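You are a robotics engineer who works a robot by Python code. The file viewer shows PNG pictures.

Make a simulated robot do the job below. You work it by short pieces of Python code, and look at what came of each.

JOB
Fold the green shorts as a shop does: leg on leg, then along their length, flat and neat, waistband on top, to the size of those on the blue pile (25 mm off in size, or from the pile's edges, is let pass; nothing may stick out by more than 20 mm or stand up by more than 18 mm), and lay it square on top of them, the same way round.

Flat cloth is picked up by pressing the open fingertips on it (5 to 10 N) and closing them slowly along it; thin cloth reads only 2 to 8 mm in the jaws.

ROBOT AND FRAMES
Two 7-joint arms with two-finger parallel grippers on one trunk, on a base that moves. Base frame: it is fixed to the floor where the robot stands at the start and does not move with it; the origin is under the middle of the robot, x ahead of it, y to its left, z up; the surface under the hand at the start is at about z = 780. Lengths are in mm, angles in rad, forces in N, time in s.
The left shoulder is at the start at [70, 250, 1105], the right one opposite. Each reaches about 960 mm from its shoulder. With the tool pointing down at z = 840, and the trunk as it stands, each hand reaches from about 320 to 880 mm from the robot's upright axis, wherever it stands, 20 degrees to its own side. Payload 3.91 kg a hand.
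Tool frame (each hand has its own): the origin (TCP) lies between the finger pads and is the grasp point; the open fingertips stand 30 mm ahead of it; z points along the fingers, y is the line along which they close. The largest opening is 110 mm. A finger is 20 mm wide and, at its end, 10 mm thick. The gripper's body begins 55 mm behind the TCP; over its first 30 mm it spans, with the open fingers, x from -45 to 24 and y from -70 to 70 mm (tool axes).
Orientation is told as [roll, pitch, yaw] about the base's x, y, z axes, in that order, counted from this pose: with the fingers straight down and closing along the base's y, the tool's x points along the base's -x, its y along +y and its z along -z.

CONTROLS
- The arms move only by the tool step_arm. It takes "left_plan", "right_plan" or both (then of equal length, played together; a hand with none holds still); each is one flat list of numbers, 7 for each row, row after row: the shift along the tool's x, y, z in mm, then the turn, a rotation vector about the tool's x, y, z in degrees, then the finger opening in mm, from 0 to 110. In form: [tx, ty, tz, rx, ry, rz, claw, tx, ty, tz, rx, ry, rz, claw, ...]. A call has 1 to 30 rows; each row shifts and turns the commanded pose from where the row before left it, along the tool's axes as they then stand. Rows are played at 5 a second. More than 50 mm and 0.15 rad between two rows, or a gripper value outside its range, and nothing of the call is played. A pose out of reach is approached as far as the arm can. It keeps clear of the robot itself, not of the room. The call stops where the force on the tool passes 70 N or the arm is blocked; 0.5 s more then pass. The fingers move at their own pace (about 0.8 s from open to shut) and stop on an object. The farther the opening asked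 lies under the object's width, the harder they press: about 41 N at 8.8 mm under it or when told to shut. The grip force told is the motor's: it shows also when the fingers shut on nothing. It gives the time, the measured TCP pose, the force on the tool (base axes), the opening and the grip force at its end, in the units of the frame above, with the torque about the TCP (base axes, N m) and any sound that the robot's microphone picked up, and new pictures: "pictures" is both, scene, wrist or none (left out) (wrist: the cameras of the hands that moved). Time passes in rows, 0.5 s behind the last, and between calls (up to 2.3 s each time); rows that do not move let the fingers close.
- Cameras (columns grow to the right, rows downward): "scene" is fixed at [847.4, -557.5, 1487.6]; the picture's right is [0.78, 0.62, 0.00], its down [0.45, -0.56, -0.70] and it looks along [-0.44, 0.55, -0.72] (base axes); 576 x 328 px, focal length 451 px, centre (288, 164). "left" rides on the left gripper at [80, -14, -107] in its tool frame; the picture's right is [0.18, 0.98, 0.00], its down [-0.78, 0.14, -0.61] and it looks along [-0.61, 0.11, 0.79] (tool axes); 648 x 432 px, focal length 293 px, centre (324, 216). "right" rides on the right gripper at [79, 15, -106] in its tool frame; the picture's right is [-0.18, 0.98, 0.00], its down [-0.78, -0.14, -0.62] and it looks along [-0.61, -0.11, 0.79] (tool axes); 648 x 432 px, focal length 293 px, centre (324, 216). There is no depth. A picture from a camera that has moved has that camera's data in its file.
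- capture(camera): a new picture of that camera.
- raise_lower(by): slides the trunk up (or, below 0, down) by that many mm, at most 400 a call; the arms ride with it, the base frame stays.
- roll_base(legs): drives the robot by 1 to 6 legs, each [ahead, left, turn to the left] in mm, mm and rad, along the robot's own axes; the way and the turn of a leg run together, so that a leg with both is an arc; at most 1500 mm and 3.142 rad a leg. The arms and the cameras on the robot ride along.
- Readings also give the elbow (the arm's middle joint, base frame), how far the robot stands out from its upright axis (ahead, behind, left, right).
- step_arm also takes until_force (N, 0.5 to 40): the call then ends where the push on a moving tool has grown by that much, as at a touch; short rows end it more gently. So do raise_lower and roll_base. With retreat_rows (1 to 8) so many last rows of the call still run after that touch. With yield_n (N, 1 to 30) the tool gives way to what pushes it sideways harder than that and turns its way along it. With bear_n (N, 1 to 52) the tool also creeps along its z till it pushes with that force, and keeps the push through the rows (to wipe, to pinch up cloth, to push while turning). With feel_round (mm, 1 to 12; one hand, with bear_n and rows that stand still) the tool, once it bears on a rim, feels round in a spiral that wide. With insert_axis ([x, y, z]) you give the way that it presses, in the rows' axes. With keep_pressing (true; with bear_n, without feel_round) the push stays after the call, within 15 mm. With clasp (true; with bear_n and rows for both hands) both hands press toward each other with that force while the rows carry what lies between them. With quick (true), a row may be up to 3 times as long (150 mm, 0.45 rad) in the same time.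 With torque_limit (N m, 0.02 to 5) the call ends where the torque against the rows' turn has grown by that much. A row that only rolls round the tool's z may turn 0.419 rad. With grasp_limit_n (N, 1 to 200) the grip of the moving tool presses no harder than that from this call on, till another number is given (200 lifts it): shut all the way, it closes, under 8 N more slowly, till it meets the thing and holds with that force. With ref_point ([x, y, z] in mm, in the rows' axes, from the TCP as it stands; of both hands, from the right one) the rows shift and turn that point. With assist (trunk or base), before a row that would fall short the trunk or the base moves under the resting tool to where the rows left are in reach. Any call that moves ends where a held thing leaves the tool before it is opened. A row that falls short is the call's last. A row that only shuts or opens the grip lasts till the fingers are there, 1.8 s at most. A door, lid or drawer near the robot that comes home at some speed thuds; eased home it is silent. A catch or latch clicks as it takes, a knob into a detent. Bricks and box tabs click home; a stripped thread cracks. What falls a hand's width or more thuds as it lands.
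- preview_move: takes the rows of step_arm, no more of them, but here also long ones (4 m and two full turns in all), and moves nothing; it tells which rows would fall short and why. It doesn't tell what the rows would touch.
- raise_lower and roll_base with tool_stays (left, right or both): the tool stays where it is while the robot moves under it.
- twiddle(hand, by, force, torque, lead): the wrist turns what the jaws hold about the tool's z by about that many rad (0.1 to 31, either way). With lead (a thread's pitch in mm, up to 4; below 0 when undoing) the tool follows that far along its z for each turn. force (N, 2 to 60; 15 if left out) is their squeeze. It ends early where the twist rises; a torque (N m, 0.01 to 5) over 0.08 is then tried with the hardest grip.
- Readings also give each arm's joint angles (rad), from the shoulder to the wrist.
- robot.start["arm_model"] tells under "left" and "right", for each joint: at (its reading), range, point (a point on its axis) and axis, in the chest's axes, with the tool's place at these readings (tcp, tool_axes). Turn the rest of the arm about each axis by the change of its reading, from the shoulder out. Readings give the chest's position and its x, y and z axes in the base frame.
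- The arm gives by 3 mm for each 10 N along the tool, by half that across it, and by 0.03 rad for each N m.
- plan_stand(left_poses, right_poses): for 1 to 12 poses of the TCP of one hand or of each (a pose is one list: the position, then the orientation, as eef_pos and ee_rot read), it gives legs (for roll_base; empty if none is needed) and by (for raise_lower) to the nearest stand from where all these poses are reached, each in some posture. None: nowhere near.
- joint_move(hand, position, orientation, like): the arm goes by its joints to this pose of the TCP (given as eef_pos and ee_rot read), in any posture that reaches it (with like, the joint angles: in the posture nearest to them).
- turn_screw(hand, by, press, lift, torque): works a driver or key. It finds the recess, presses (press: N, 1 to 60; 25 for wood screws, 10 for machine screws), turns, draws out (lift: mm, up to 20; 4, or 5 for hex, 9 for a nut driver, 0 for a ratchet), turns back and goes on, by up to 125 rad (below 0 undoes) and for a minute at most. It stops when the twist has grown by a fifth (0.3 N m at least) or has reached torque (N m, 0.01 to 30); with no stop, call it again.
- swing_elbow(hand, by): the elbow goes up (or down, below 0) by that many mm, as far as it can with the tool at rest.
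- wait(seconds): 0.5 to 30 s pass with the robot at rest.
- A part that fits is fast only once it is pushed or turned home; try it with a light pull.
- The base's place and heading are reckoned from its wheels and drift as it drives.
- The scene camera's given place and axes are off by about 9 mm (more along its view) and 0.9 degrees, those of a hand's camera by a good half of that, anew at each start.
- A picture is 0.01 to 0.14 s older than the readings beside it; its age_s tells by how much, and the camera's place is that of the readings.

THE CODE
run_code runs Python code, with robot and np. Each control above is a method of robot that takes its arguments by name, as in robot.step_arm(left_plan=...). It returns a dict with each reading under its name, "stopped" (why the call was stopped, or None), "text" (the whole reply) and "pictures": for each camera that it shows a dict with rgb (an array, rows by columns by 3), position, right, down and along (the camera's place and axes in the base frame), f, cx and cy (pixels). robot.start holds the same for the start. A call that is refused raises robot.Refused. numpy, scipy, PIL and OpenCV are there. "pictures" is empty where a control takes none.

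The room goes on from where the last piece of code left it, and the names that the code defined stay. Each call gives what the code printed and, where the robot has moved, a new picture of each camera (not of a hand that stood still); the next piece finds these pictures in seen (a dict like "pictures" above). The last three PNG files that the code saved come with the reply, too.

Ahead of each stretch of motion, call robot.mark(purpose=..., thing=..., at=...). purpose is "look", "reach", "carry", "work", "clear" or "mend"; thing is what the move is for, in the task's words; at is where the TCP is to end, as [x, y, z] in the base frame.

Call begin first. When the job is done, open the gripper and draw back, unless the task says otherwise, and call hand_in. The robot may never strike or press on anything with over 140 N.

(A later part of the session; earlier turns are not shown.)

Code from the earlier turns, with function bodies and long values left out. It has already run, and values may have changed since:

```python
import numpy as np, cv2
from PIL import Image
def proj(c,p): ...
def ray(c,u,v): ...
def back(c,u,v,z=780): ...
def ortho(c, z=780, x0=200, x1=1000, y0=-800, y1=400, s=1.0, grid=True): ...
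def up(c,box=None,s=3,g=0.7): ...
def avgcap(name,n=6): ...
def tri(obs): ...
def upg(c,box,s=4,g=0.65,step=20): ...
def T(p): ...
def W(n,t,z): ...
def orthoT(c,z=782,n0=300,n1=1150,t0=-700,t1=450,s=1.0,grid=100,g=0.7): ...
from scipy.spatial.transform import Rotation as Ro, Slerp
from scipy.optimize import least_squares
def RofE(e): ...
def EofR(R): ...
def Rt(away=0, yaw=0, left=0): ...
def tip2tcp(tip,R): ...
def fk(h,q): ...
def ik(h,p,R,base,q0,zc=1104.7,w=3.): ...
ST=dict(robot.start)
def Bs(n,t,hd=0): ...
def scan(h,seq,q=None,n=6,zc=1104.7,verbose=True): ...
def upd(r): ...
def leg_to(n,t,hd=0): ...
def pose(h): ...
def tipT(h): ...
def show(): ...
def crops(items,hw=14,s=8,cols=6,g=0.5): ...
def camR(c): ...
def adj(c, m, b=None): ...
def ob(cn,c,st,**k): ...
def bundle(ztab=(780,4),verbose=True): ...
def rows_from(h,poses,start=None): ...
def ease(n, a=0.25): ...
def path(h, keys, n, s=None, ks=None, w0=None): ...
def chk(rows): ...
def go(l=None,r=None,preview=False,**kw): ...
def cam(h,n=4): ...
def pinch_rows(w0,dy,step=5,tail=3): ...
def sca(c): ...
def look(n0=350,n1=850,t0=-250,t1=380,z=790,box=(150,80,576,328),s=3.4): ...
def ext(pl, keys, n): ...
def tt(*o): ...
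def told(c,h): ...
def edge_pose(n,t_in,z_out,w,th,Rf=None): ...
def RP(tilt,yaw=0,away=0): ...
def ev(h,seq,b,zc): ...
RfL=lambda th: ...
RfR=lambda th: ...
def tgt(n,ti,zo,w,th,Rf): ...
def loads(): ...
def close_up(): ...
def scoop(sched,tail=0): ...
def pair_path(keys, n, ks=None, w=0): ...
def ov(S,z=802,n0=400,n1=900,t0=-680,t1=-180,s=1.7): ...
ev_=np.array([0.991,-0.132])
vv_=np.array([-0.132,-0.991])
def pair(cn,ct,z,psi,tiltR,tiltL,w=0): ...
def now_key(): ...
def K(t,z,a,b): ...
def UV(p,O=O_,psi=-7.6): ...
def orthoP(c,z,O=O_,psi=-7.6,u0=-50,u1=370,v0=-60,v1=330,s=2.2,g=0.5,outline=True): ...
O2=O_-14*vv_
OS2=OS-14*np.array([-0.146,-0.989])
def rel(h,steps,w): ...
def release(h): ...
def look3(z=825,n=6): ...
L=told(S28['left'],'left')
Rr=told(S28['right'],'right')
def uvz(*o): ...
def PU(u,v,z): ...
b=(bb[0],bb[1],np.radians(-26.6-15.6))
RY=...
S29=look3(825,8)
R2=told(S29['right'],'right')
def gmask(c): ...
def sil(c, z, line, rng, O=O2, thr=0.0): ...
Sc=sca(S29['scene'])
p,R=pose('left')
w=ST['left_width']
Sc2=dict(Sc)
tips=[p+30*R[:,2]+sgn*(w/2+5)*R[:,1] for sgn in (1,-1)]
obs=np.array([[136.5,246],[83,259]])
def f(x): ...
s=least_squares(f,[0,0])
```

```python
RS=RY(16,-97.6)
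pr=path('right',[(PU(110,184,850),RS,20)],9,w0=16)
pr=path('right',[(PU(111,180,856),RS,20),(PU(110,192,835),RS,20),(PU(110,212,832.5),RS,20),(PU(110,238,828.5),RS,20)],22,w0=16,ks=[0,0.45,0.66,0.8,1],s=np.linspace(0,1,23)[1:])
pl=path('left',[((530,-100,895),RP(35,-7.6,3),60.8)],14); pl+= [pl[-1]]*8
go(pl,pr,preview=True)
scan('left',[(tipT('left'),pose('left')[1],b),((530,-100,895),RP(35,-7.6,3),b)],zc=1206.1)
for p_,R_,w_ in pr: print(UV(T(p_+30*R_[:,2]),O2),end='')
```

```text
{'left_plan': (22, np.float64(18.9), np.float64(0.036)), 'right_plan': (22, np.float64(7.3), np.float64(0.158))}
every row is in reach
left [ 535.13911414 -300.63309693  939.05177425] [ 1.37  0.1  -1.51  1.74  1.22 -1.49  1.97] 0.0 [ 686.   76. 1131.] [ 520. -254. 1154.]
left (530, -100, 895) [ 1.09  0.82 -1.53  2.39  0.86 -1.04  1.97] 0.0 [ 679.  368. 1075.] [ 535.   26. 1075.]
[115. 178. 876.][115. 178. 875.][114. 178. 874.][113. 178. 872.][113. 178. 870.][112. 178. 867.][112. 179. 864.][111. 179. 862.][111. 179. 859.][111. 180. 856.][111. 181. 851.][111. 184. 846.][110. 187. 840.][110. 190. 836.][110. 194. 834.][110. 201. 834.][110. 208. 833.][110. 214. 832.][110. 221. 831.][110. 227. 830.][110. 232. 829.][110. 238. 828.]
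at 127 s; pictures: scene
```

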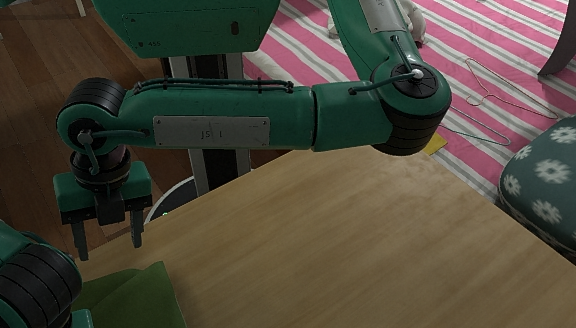

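```python
pr=path('right',[(PU(111,180,856),RS,20),(PU(110,192,835),RS,20),(PU(110,212,832.5),RS,20),(PU(110,239,828.5),RS,20)],23,w0=16,ks=[0,12/23,16/23,19/23,1],s=np.linspace(0,1,24)[1:])
pl=path('left',[((530,-100,895),RP(35,-7.6,3),60.8)],14); pl+= [pl[-1]]*9
robot.mark(purpose='work',thing='waistband of the green shorts',at=[float(x) for x in pr[-1][0]])
r=go(pl,pr)
if r['stopped'] is None:
    pr=rel('right',[(0,0,-2)]*6,20)
    r=go(r=pr,until_force=3)
S30=look3(825,6)
```

```text
{'left_plan': (23, np.float64(18.9), np.float64(0.036)), 'right_plan': (23, np.float64(7.3), np.float64(0.131))}
t 132.2 stopped None base [150.  43.] -26.6 chest z 1205.8
left tip [529.9 -99.3 894.8] rot [-35.1  -2.8  -5.6] F [ 0.3  0.3 -0.4] w 60.8 g 0.0 elbow [ 680.  368. 1073.] q [ 1.09  0.81 -1.52  2.4   0.83 -1.05  2.  ]
right tip [ 650.8 -504.3  829.9] rot [  0.2 -16.  -97.3] F [-0.7  0.4  1.4] w 18.4 g 0.0 elbow [ 313. -543. 1150.] q [ 1.42  0.58 -1.76  1.37 -1.9   1.41 -1.04]
["left joints allow a turn about the tool's z of: [6.109, -2.094]", "right joints allow a turn about the tool's z of: [4.189, -1.92]"]
{'right_plan': (6, np.float64(2.0), np.float64(0.0))}
t 133.7 stopped stopped in row 5 (right hand): the force on the tool changed by as much as was asked; the commanded pose now lies on the row's line, as far along as the tool got base [150.  43.] -26.6 chest z 1205.6
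left tip [530.  -99.1 894.7] rot [-35.1  -2.8  -5.6] F [ 0.1  0.3 -0.5] w 60.8 g 0.1 elbow [ 680.  368. 1072.] q [ 1.09  0.81 -1.52  2.4   0.83 -1.05  1.99]
right tip [ 650.8 -503.9  824.3] rot [  0.1 -16.1 -97.4] F [-0.2 -0.1  2.2] w 18.4 g 0.7 elbow [ 316. -542. 1152.] q [ 1.43  0.57 -1.78  1.36 -1.89  1.4  -1.04]
["right joints allow a turn about the tool's z of: [4.189, -1.92]", "stopped in row 5 (right hand): the force on the tool changed by as much as was asked; the commanded pose now lies on the row's line, as far along as the tool got"]
at 134 s; pictures: scene, right, left, b.png, a.png, c.png
```

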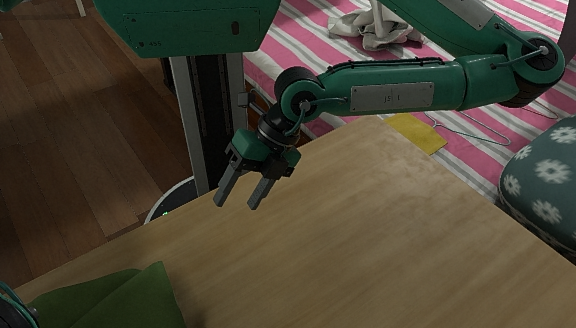

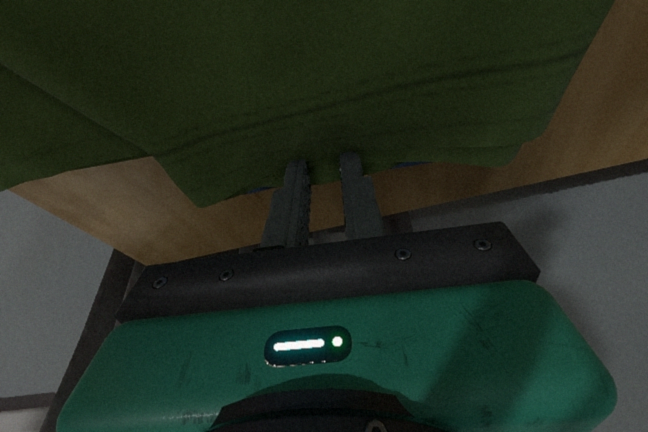

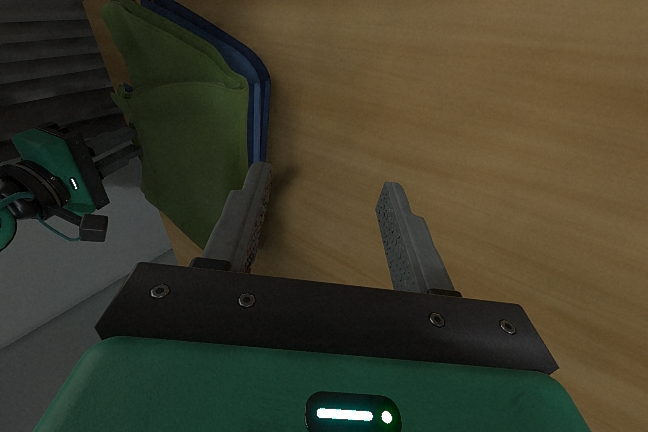

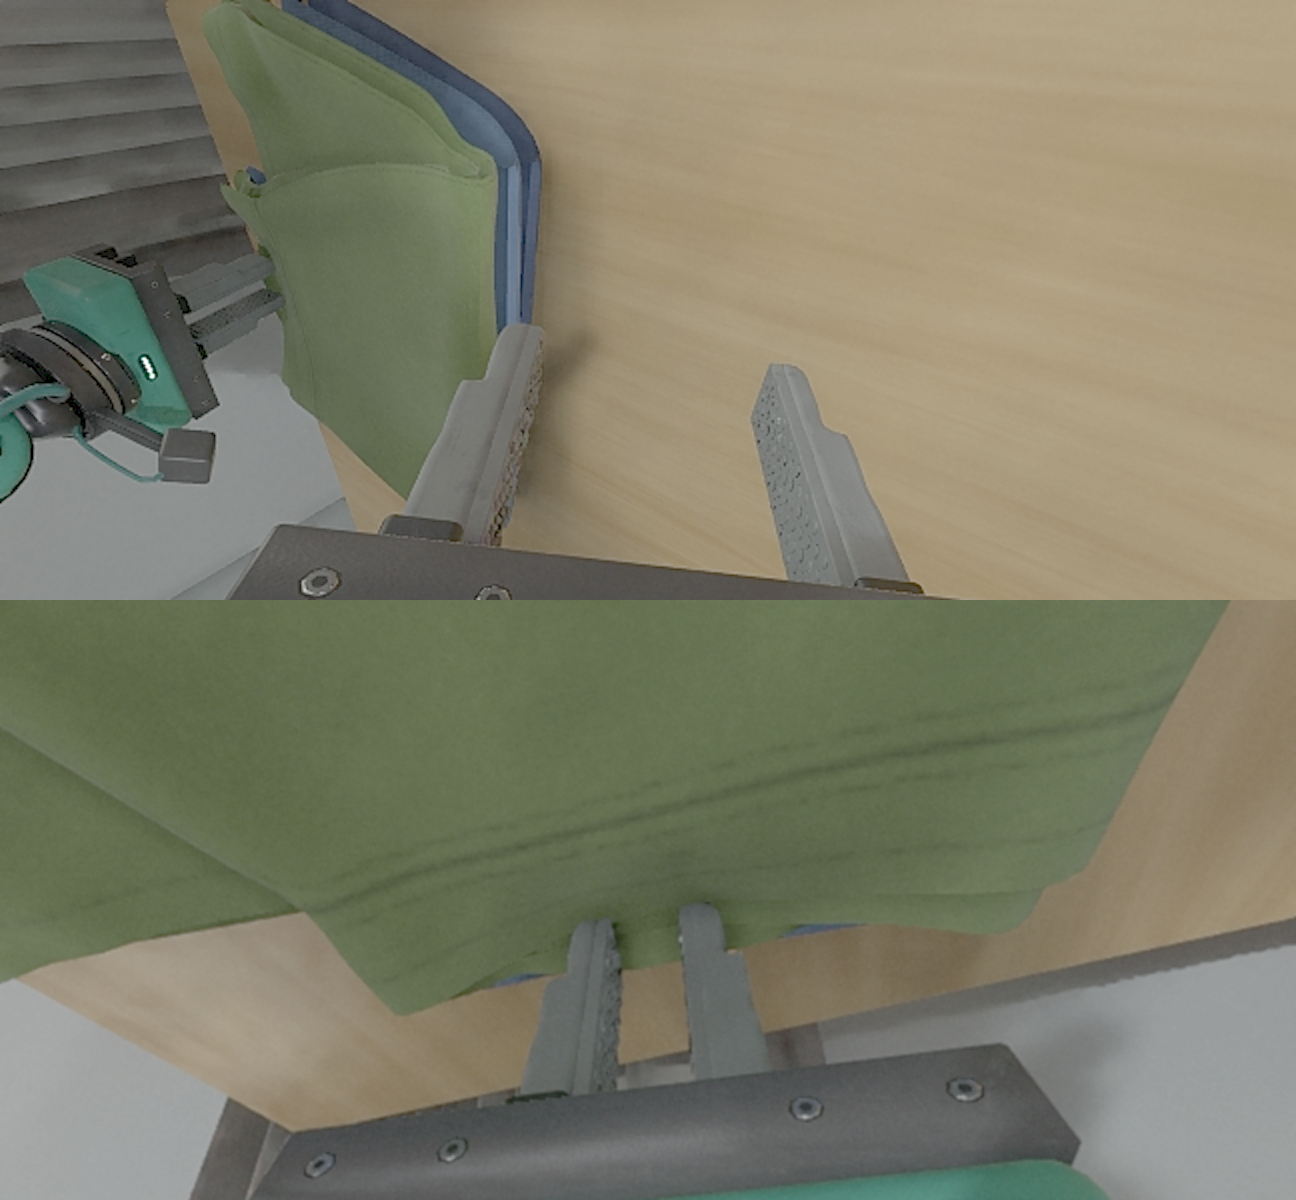

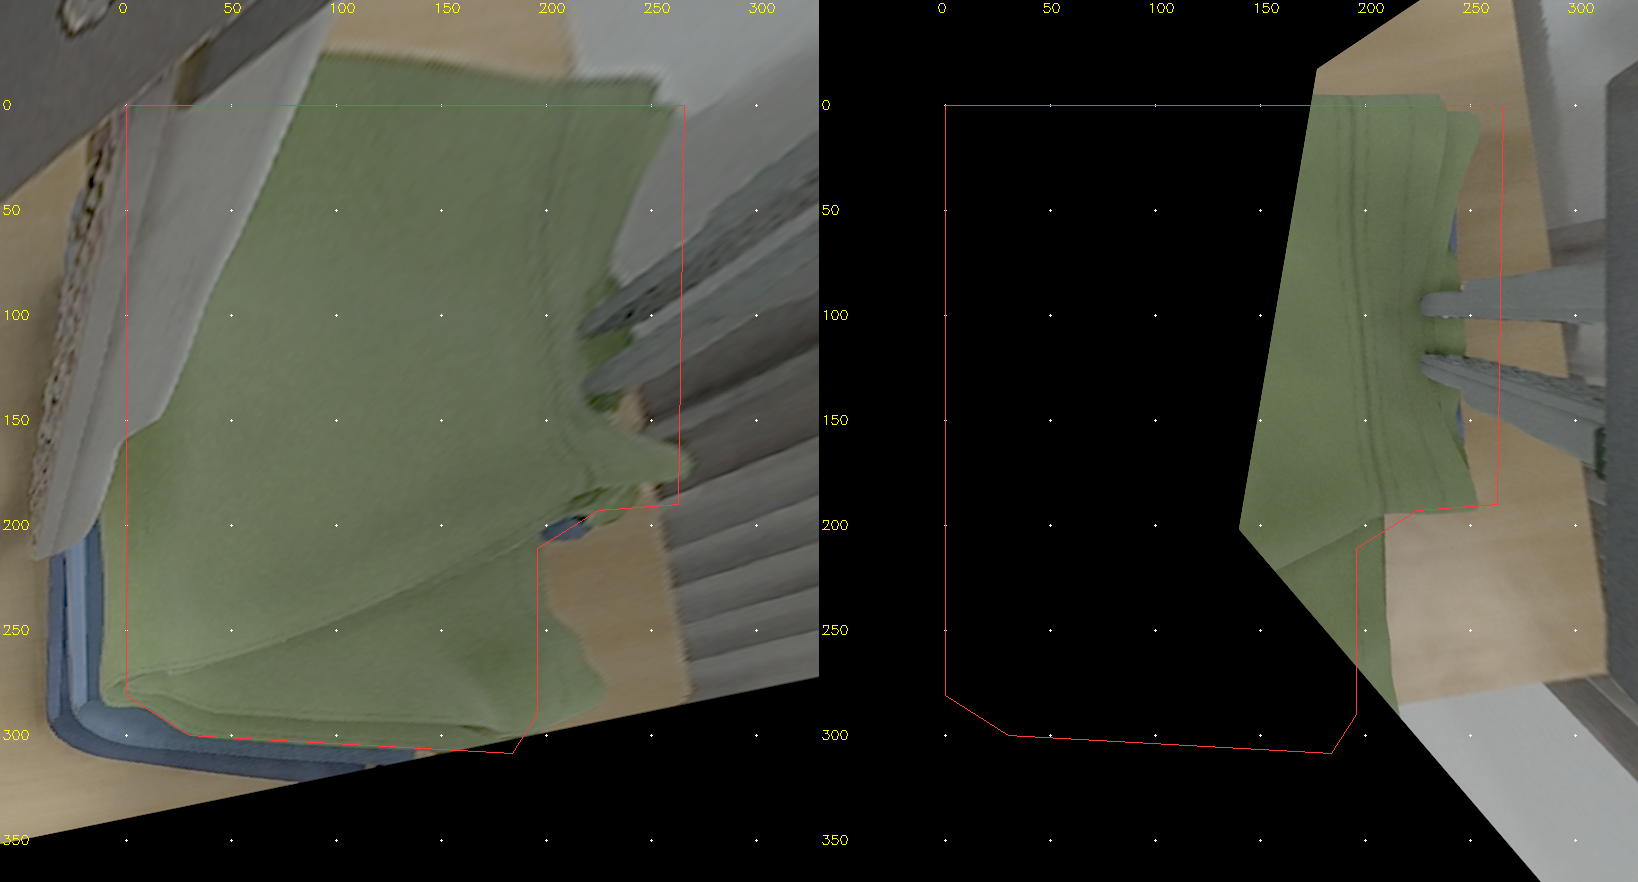

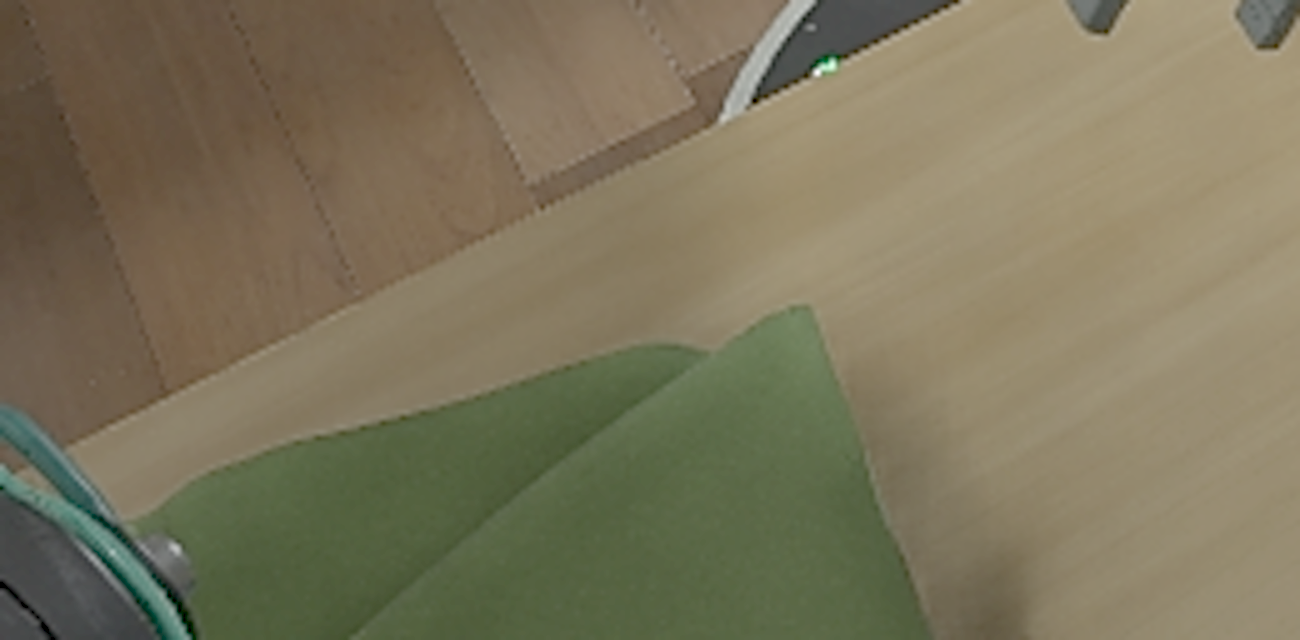

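```python
L2=told(S30['left'],'left'); print(UV(T(np.array(L2['position'])),O2))
Image.fromarray(upg(L2,(90,0,290,260),6,0.5,10)).save('a.png')
Image.fromarray(upg(L,(150,0,350,140),6,0.5,10)).save('b.png')
def con(im): return np.clip((im.astype(float)-60)*2,0,255).astype(np.uint8)
Image.fromarray(np.vstack([np.hstack([con(orthoP(c,z,O2,u0=160,u1=320,v0=-30,v1=280,s=1.9,g=0.45,outline=False)) for z in (820,828,836)]) for c in (L,L2)])).save('c.png')
```

```text
[ 378. -209. 1010.]
at 134 s; pictures: a.png, b.png, c.png
```

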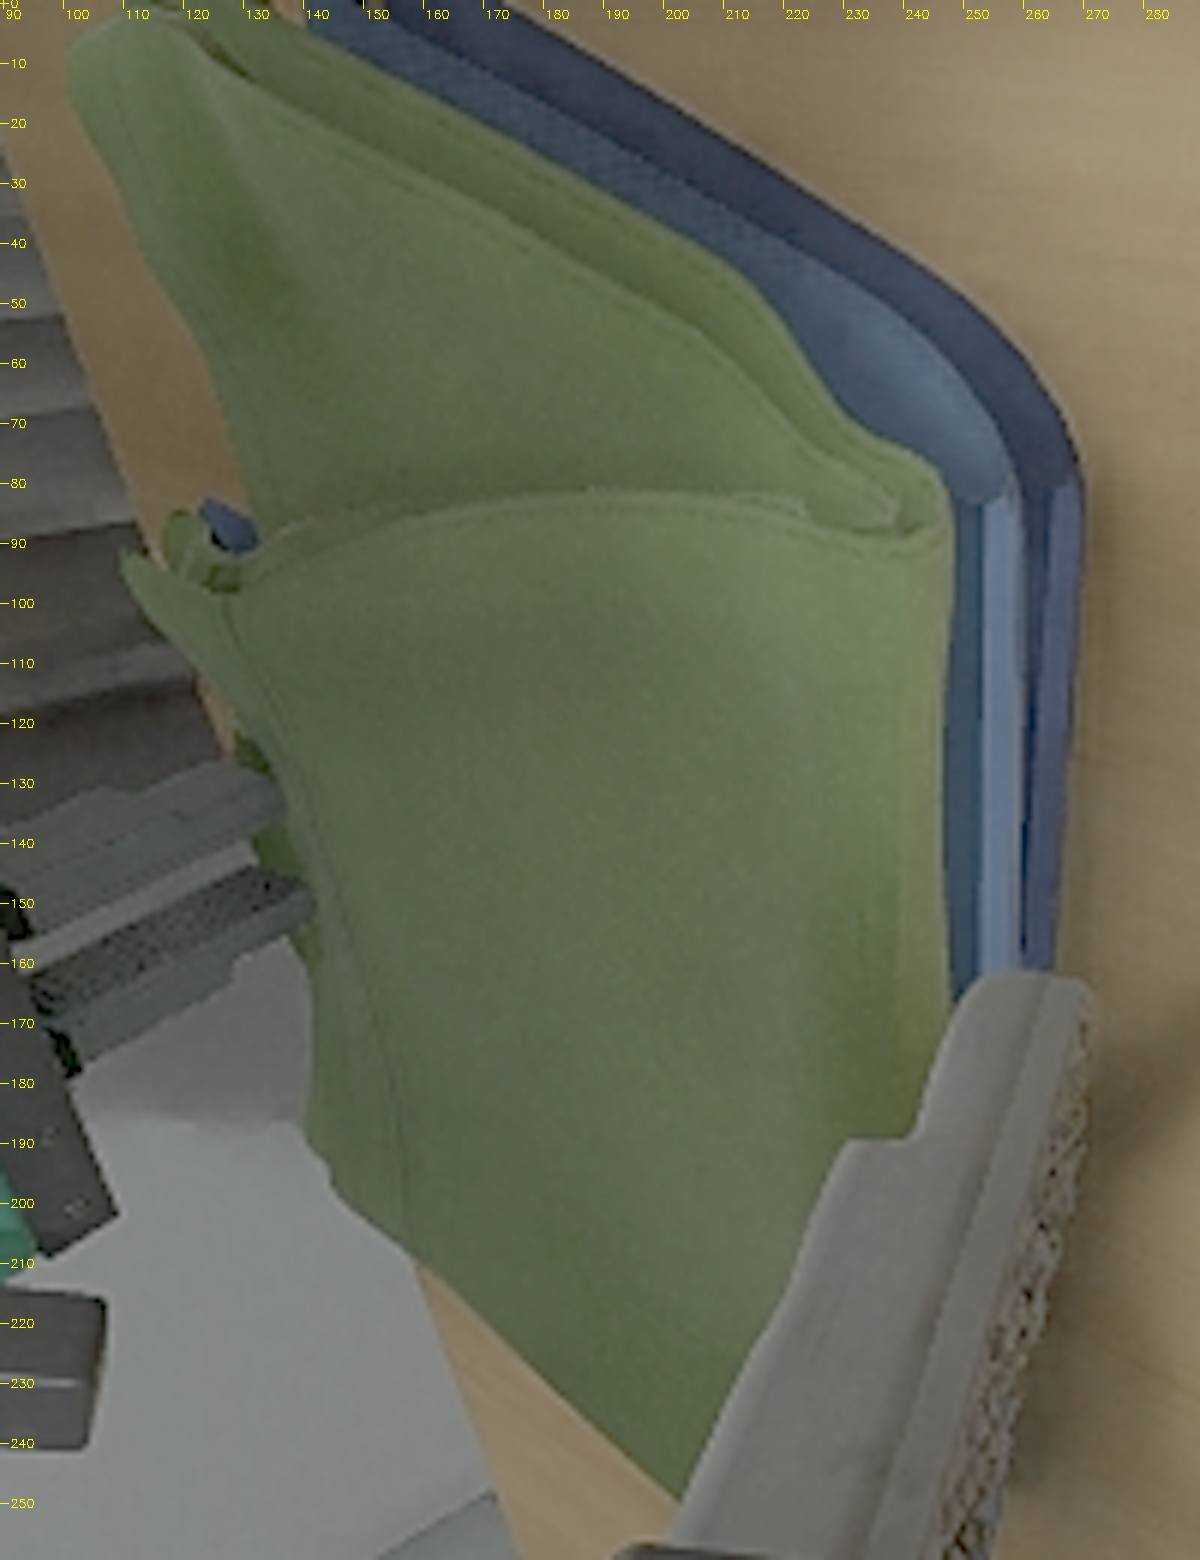

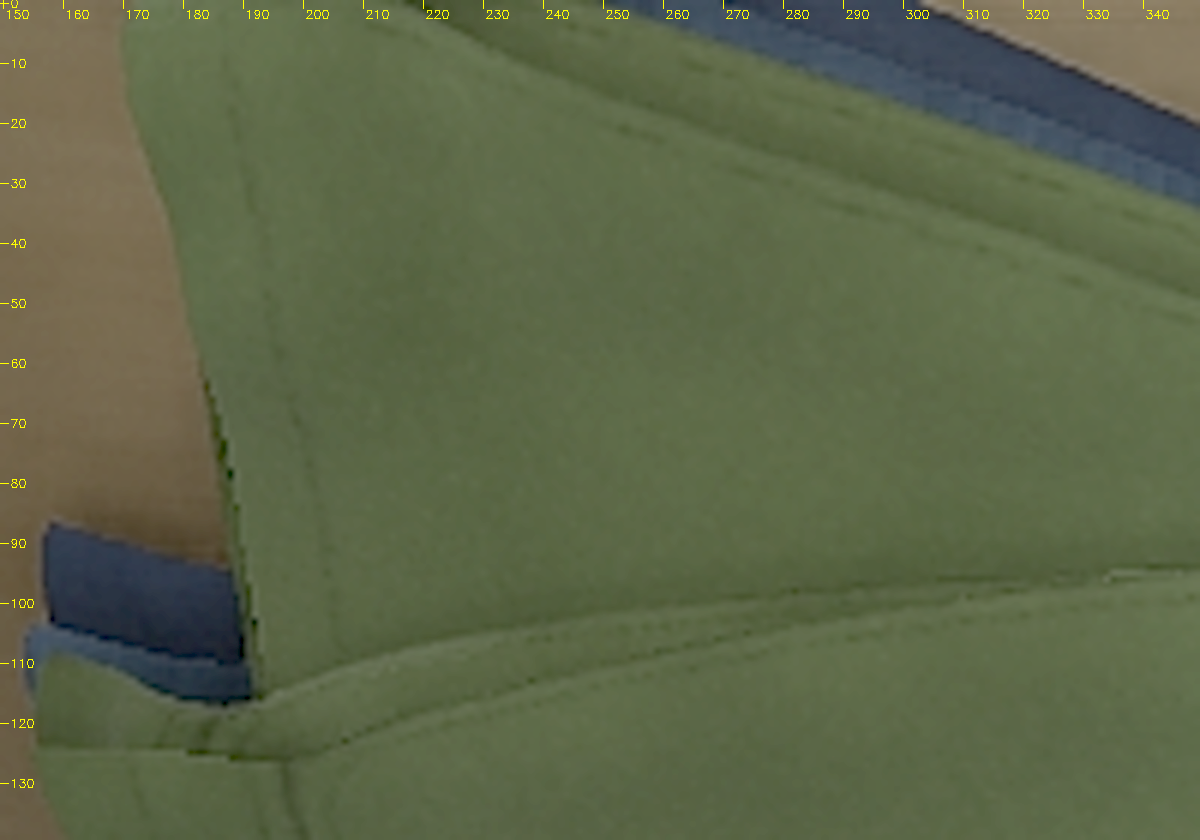

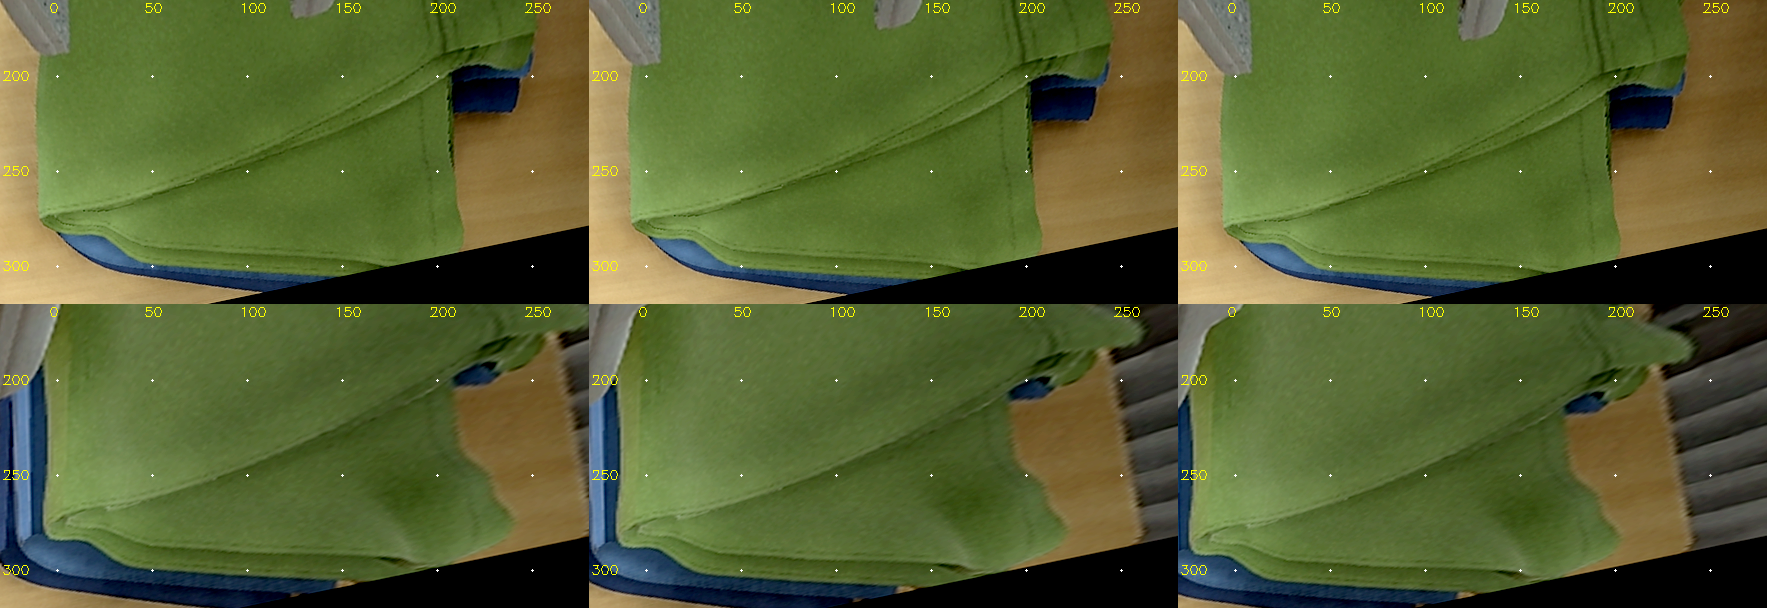

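```python
scan('right',[(tipT('right'),pose('right')[1],b),(PU(172,222,860),RS,b),(PU(172,225,826),RS,b),(PU(278,180,826),RS,b),(PU(278,180,826),RY(25,-97.6),b),(PU(20,60,830),RY(0,-7.6),b)],zc=1205.6)
pr=path('right',[(PU(112,238,845),RS,20),(PU(140,222,862),RS,20),(PU(170,212,862),RS,20)],8,w0=20)
robot.mark(purpose='reach',thing='waistband corner of the green shorts',at=[float(x) for x in pr[-1][0]])
r=go(r=pr)
S31=look3(825,6)
L3=told(S31['left'],'left'); R3=told(S31['right'],'right')
Image.fromarray(upg(L3,(60,0,290,260),6,0.5,10)).save('c.png')
```

```text
right [ 650.79767773 -503.93349703  824.27669958] [ 1.42  0.56 -1.78  1.35 -1.89  1.39 -1.03] 0.0 [ 321. -545. 1151.] [ 658. -443. 1036.]
right [ 592.092 -479.424  860.   ] [ 1.47  0.7  -1.78  1.64 -1.89  1.47 -0.9 ] 0.0 [ 278. -572. 1172.] [ 600. -419. 1071.]
right [ 591.696 -482.397  826.   ] [ 1.42  0.68 -1.8   1.6  -1.93  1.42 -0.9 ] 0.0 [ 281. -569. 1156.] [ 600. -422. 1037.]
right [ 492.59 -423.81  826.  ] [ 1.41  0.81 -1.84  1.97 -2.01  1.48 -0.65] 0.0 [ 231. -589. 1155.] [ 501. -364. 1037.]
right [ 492.59 -423.81  826.  ] [ 1.42  0.74 -1.89  1.98 -2.09  1.6  -0.56] 0.0 [ 260. -578. 1153.] [ 505. -332. 1025.]
right [ 764.108 -338.946  830.   ] [ 1.4   0.21 -1.71  1.02 -1.62  1.33 -2.65] 0.0 [ 421. -447. 1138.] [ 764. -339. 1050.]
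{'right_plan': (8, np.float64(15.5), np.float64(0.003))}
t 135.9 stopped None base [150.  43.] -26.6 chest z 1205.6
left tip [530.1 -99.2 894.7] rot [-35.1  -2.8  -5.6] F [ 0.3  0.1 -0.6] w 60.8 g 0.1 elbow [ 680.  368. 1072.] q [ 1.09  0.81 -1.52  2.4   0.83 -1.05  1.99]
right tip [ 595.  -469.7  861.4] rot [  0.1 -16.1 -97.8] F [-0.1 -0.1 -0.1] w 18.4 g 0.1 elbow [ 278. -566. 1171.] q [ 1.48  0.69 -1.78  1.65 -1.9   1.48 -0.88]
["right joints allow a turn about the tool's z of: [4.014, -2.094]"]
at 136 s; pictures: scene, right, b.png, a.png, c.png
```

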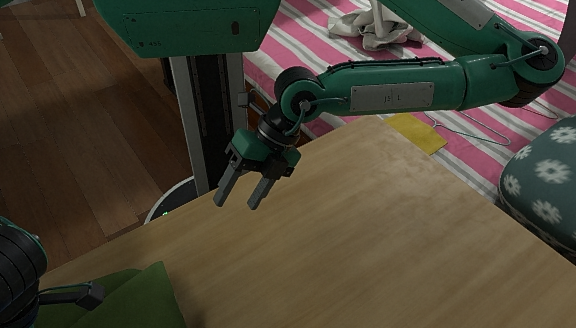

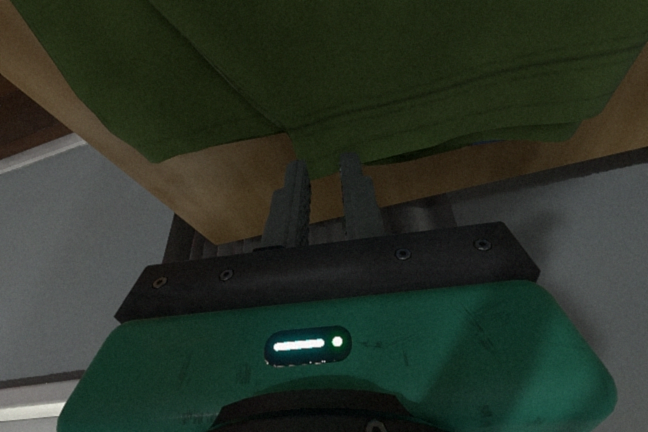

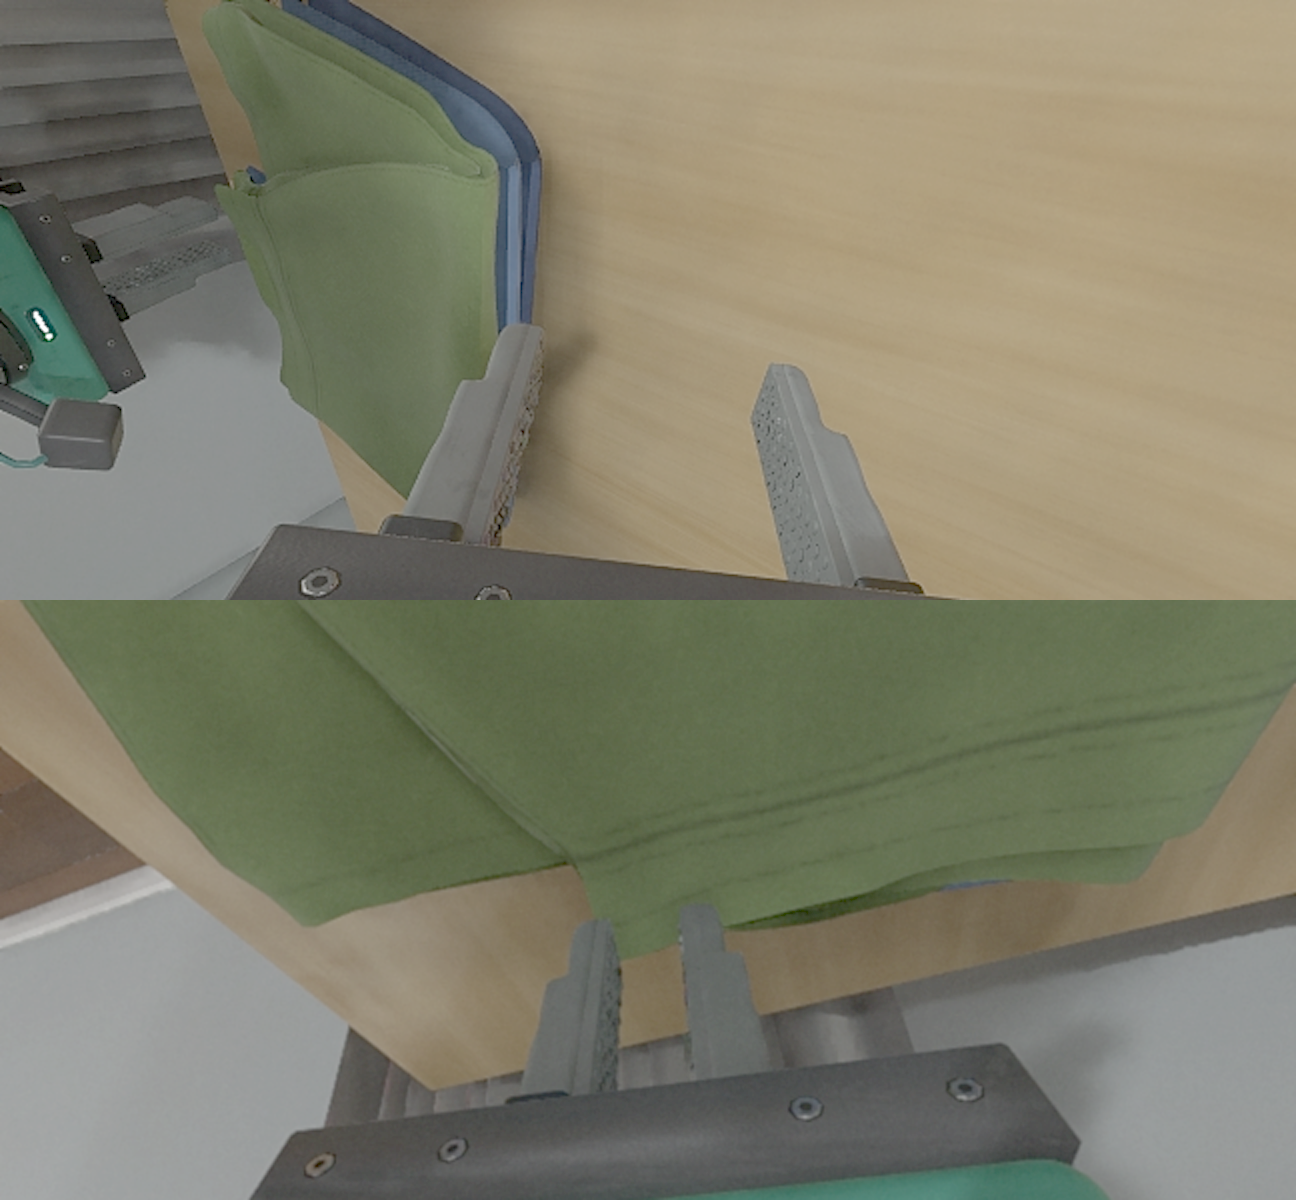

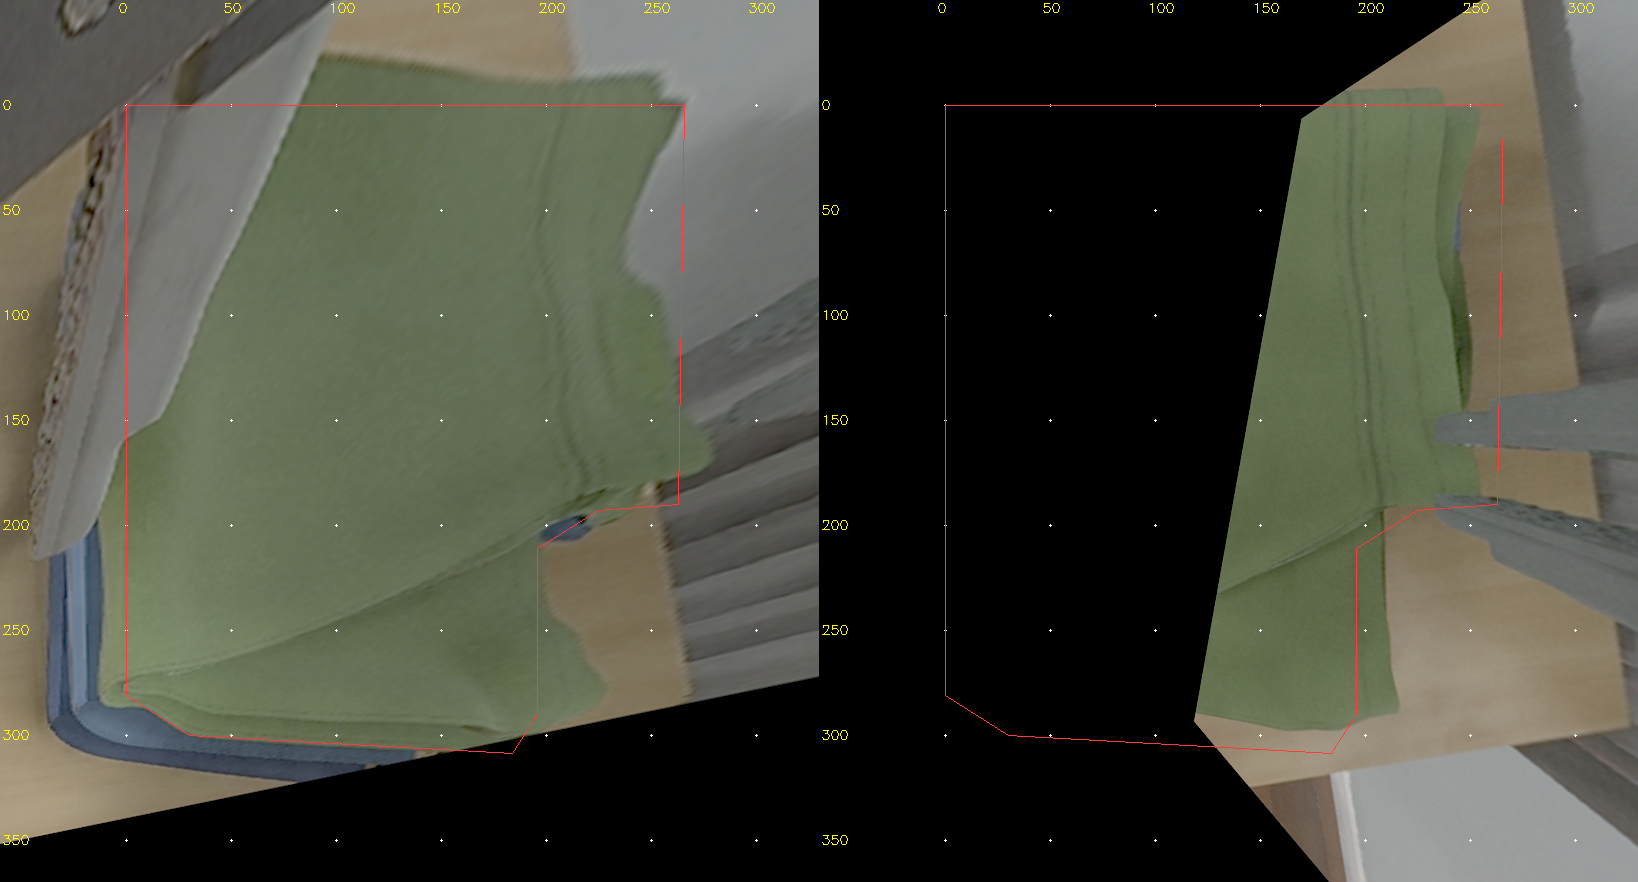

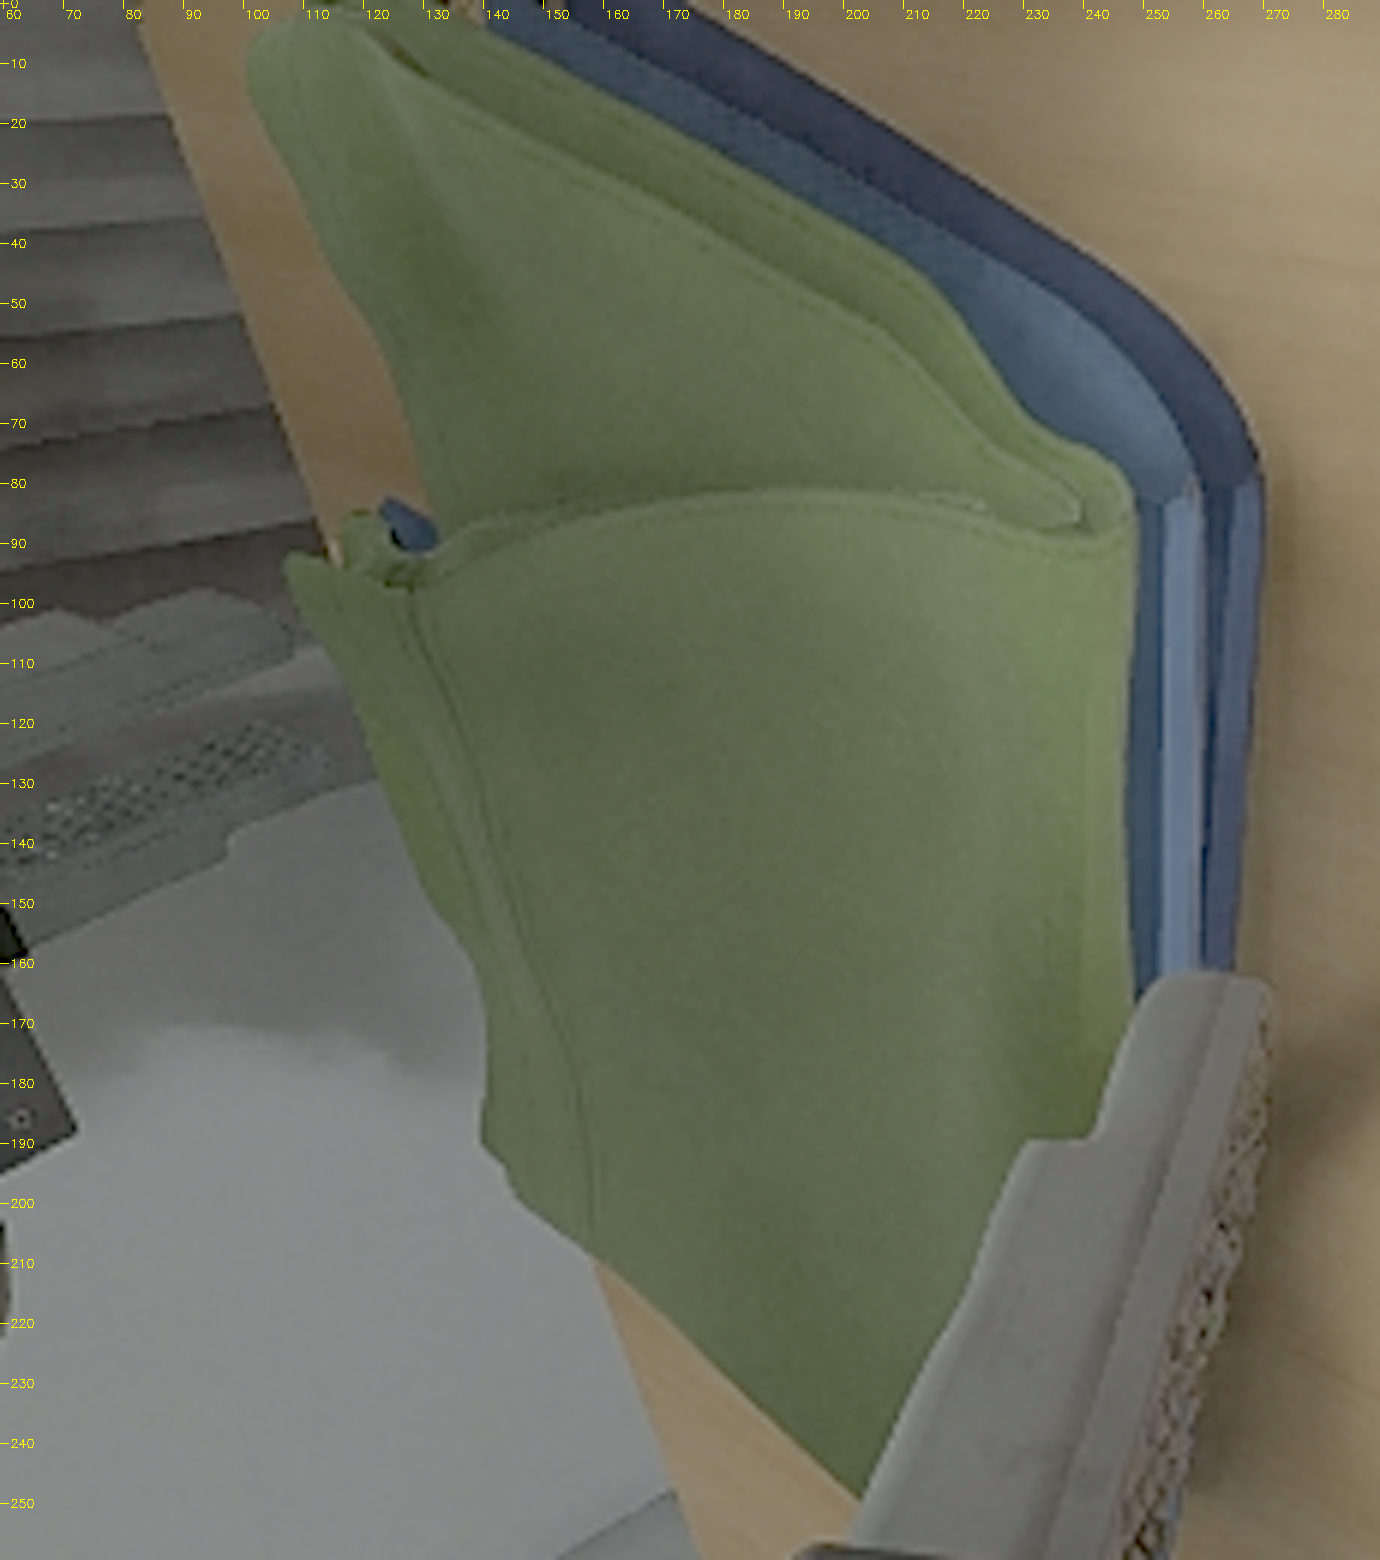

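```python
def RZ(a,R): return Ro.from_euler('z',np.radians(a)).as_matrix()@R
print('blue dark corner',uvz((L,157.5,87),(L3,123.5,83)))
print('wb top corner',uvz((L,156,124),(L3,107,93)),'wb low corner',uvz((L,158,109),(L3,118,85)))
print('seam end',uvz((L,197,126),(L3,128,98),(R3,290,131)))
print('hem corner',uvz((L3,101,8),(R3,154,163)))
print('far top corner',uvz((L3,146,199),(R3,598,115)),'far low',uvz((L3,139.5,190),(R3,568,141)))
for tilt,a in [(25,0),(25,-25),(28,-40)]:
    print(tilt,a); Q=RZ(a,RY(tilt,-97.6))
    scan('right',[(tipT('right'),pose('right')[1],b),(PU(172,225,826),Q,b),(PU(278,180,826),Q,b)],zc=1205.6)
Image.fromarray(con(orthoP(R3,825,O2,u0=140,u1=320,v0=110,v1=280,s=5,g=0.45,outline=False))).save('a.png')
```

```text
blue dark corner (array([203., 248., 810.]), [[2.2, 10.3], [-0.5, -7.4]])
wb top corner (array([191., 232., 842.]), [[0.1, 1.1], [0.1, -0.8]]) wb low corner (array([194., 244., 821.]), [[0.1, 1.3], [0.1, -1.0]])
seam end (array([191., 204., 828.]), [[-4.6, 1.7], [2.2, 0.6], [-4.1, -3.4]])
hem corner (array([287., 215., 828.]), [[1.3, 0.8], [-0.7, 1.6]])
far top corner (array([  4., 227., 834.]), [[0.1, 1.1], [-4.3, 1.2]]) far low (array([ 10., 249., 832.]), [[0.3, 1.2], [-3.9, 1.2]])
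25 0
right [ 594.97101035 -469.66135233  861.37669958] [ 1.47  0.68 -1.78  1.64 -1.89  1.48 -0.88] 0.0 [ 283. -569. 1170.] [ 603. -409. 1073.]
right [ 591.696 -482.397  826.   ] [ 1.44  0.62 -1.86  1.61 -2.03  1.51 -0.81] 0.0 [ 301. -558. 1157.] [ 604. -390. 1025.]
right [ 492.59 -423.81  826.  ] [ 1.42  0.74 -1.9   1.98 -2.09  1.6  -0.56] 0.0 [ 260. -578. 1154.] [ 505. -332. 1025.]
25 -25
right [ 594.97101035 -469.66135233  861.37669958] [ 1.47  0.68 -1.78  1.64 -1.89  1.48 -0.88] 0.0 [ 283. -569. 1170.] [ 603. -409. 1073.]
right [ 591.696 -482.397  826.   ] [ 1.41  0.56 -1.81  1.46 -1.89  1.62 -0.5 ] 0.0 [ 321. -544. 1147.] [ 642. -404. 1025.]
right [ 492.59 -423.81  826.  ] [ 1.39  0.7  -1.83  1.86 -1.92  1.68 -0.24] 0.0 [ 274. -570. 1145.] [ 543. -345. 1025.]
28 -40
right [ 594.97101035 -469.66135233  861.37669958] [ 1.47  0.68 -1.78  1.64 -1.89  1.48 -0.88] 0.0 [ 283. -569. 1170.] [ 603. -409. 1073.]
right [ 591.696 -482.397  826.   ] [ 1.39  0.51 -1.79  1.34 -1.81  1.71 -0.32] 0.0 [ 338. -531. 1140.] [ 668. -413. 1020.]
right [ 492.59 -423.81  826.  ] [ 1.37  0.66 -1.8   1.76 -1.82  1.75 -0.05] 0.0 [ 287. -563. 1139.] [ 569. -354. 1020.]
at 136 s; pictures: a.png
```

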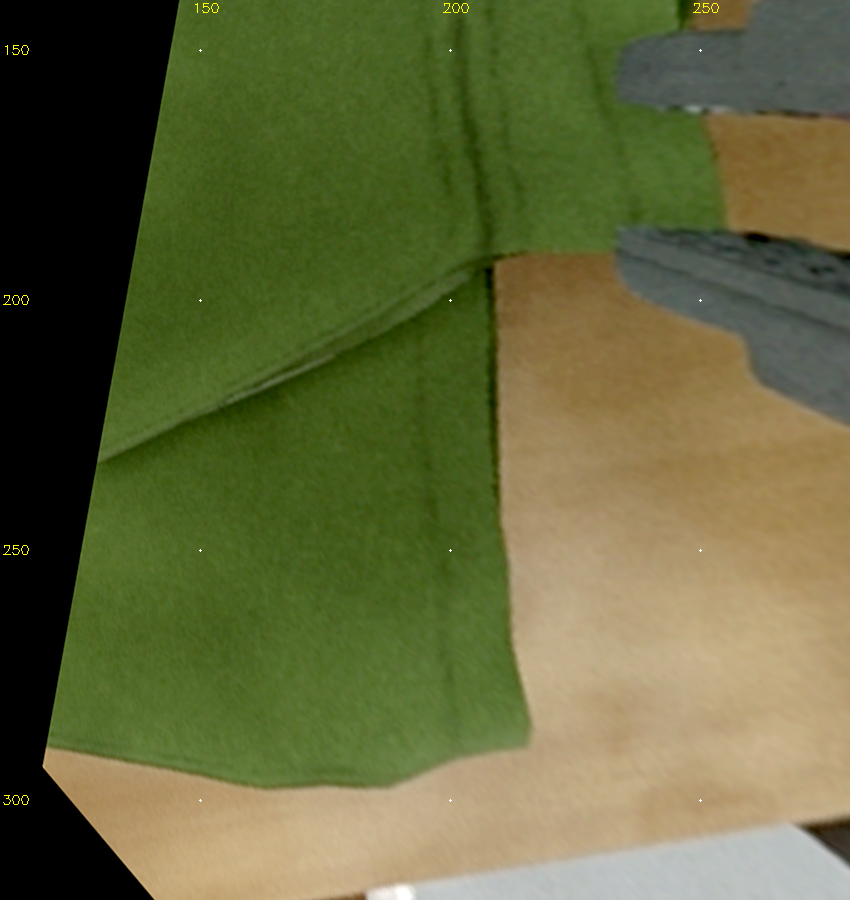

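```python
Q1=RY(25,-97.6); Q2=RZ(-45,RY(30,-97.6))
pr=path('right',[(PU(168,216,846),Q1,20),(PU(167,238,832),Q1,20)],8,w0=20)
robot.mark(purpose='work',thing='waistband corner of the green shorts',at=[float(x) for x in tip2tcp(PU(167,238,825),Q1)])
r=go(r=pr)
if r['stopped'] is None:
    r=go(r=rel('right',[(0,0,-2)]*6,20),until_force=3.5)
    P1=avgcap('left',3)
    pr=path('right',[(PU(168,237,848),Q1,20),(PU(225,205,866),RZ(-25,RY(28,-97.6)),20),(PU(280,180,852),Q2,20)],12,w0=20)
    robot.mark(purpose='reach',thing='hem corner of the green shorts',at=[float(x) for x in pr[-1][0]])
    r=go(r=pr)
S32=look3(825,6)
L4=told(S32['left'],'left'); R4=told(S32['right'],'right')
Image.fromarray(np.hstack([upg(P1,(70,0,200,220),6,0.5,10),upg(L4,(70,0,200,220),6,0.5,10)])).save('c.png')
```

```text
{'right_plan': (8, np.float64(6.8), np.float64(0.062))}
t 137.9 stopped None base [150.  43.] -26.6 chest z 1205.6
left tip [530.  -99.1 894.7] rot [-35.1  -2.8  -5.6] F [ 0.2  0.1 -0.6] w 60.8 g 0.0 elbow [ 680.  368. 1072.] q [ 1.09  0.81 -1.52  2.4   0.83 -1.05  1.99]
right tip [ 595.  -496.4  831.9] rot [  0.  -24.7 -97.9] F [-0.3  0.6  0.7] w 18.4 g 0.0 elbow [ 292. -557. 1161.] q [ 1.45  0.64 -1.85  1.59 -2.02  1.5  -0.85]
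["right joints allow a turn about the tool's z of: [4.363, -2.269]"]
{'right_plan': (6, np.float64(2.0), np.float64(0.0))}
t 139.6 stopped stopped in row 6 (right hand): the force on the tool changed by as much as was asked; the commanded pose now lies on the row's line, as far along as the tool got base [150.  43.] -26.6 chest z 1205.6
left tip [529.9 -99.  894.7] rot [-35.1  -2.8  -5.6] F [ 0.4  0.1 -0.8] w 60.8 g 0.0 elbow [ 680.  368. 1072.] q [ 1.09  0.81 -1.52  2.4   0.83 -1.05  1.99]
right tip [ 594.8 -496.5  825.6] rot [  0.1 -24.8 -97.9] F [0.3 0.3 2.5] w 20.8 g 0.2 elbow [ 292. -557. 1158.] q [ 1.44  0.64 -1.85  1.59 -2.03  1.49 -0.84]
["right joints allow a turn about the tool's z of: [4.363, -2.269]", "stopped in row 6 (right hand): the force on the tool changed by as much as was asked; the commanded pose now lies on the row's line, as far along as the tool got"]
{'right_plan': (12, np.float64(18.0), np.float64(0.1))}
t 143.0 stopped None base [150.  43.] -26.6 chest z 1205.8
left tip [530.  -99.1 894.7] rot [-35.1  -2.8  -5.6] F [ 0.1  0.4 -0.8] w 60.8 g 0.1 elbow [ 680.  369. 1073.] q [ 1.09  0.81 -1.52  2.4   0.83 -1.05  1.99]
right tip [ 491.2 -423.7  851.1] rot [   0.2  -30.3 -142.3] F [-0.1 -0.2  0.4] w 21.2 g 0.1 elbow [ 289. -559. 1160.] q [ 1.44  0.65 -1.83  1.76 -1.73  1.79  0.02]
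["right joints allow a turn about the tool's z of: [2.967, -2.967]"]
at 143 s; pictures: scene, right, b.png, a.png, c.png
```

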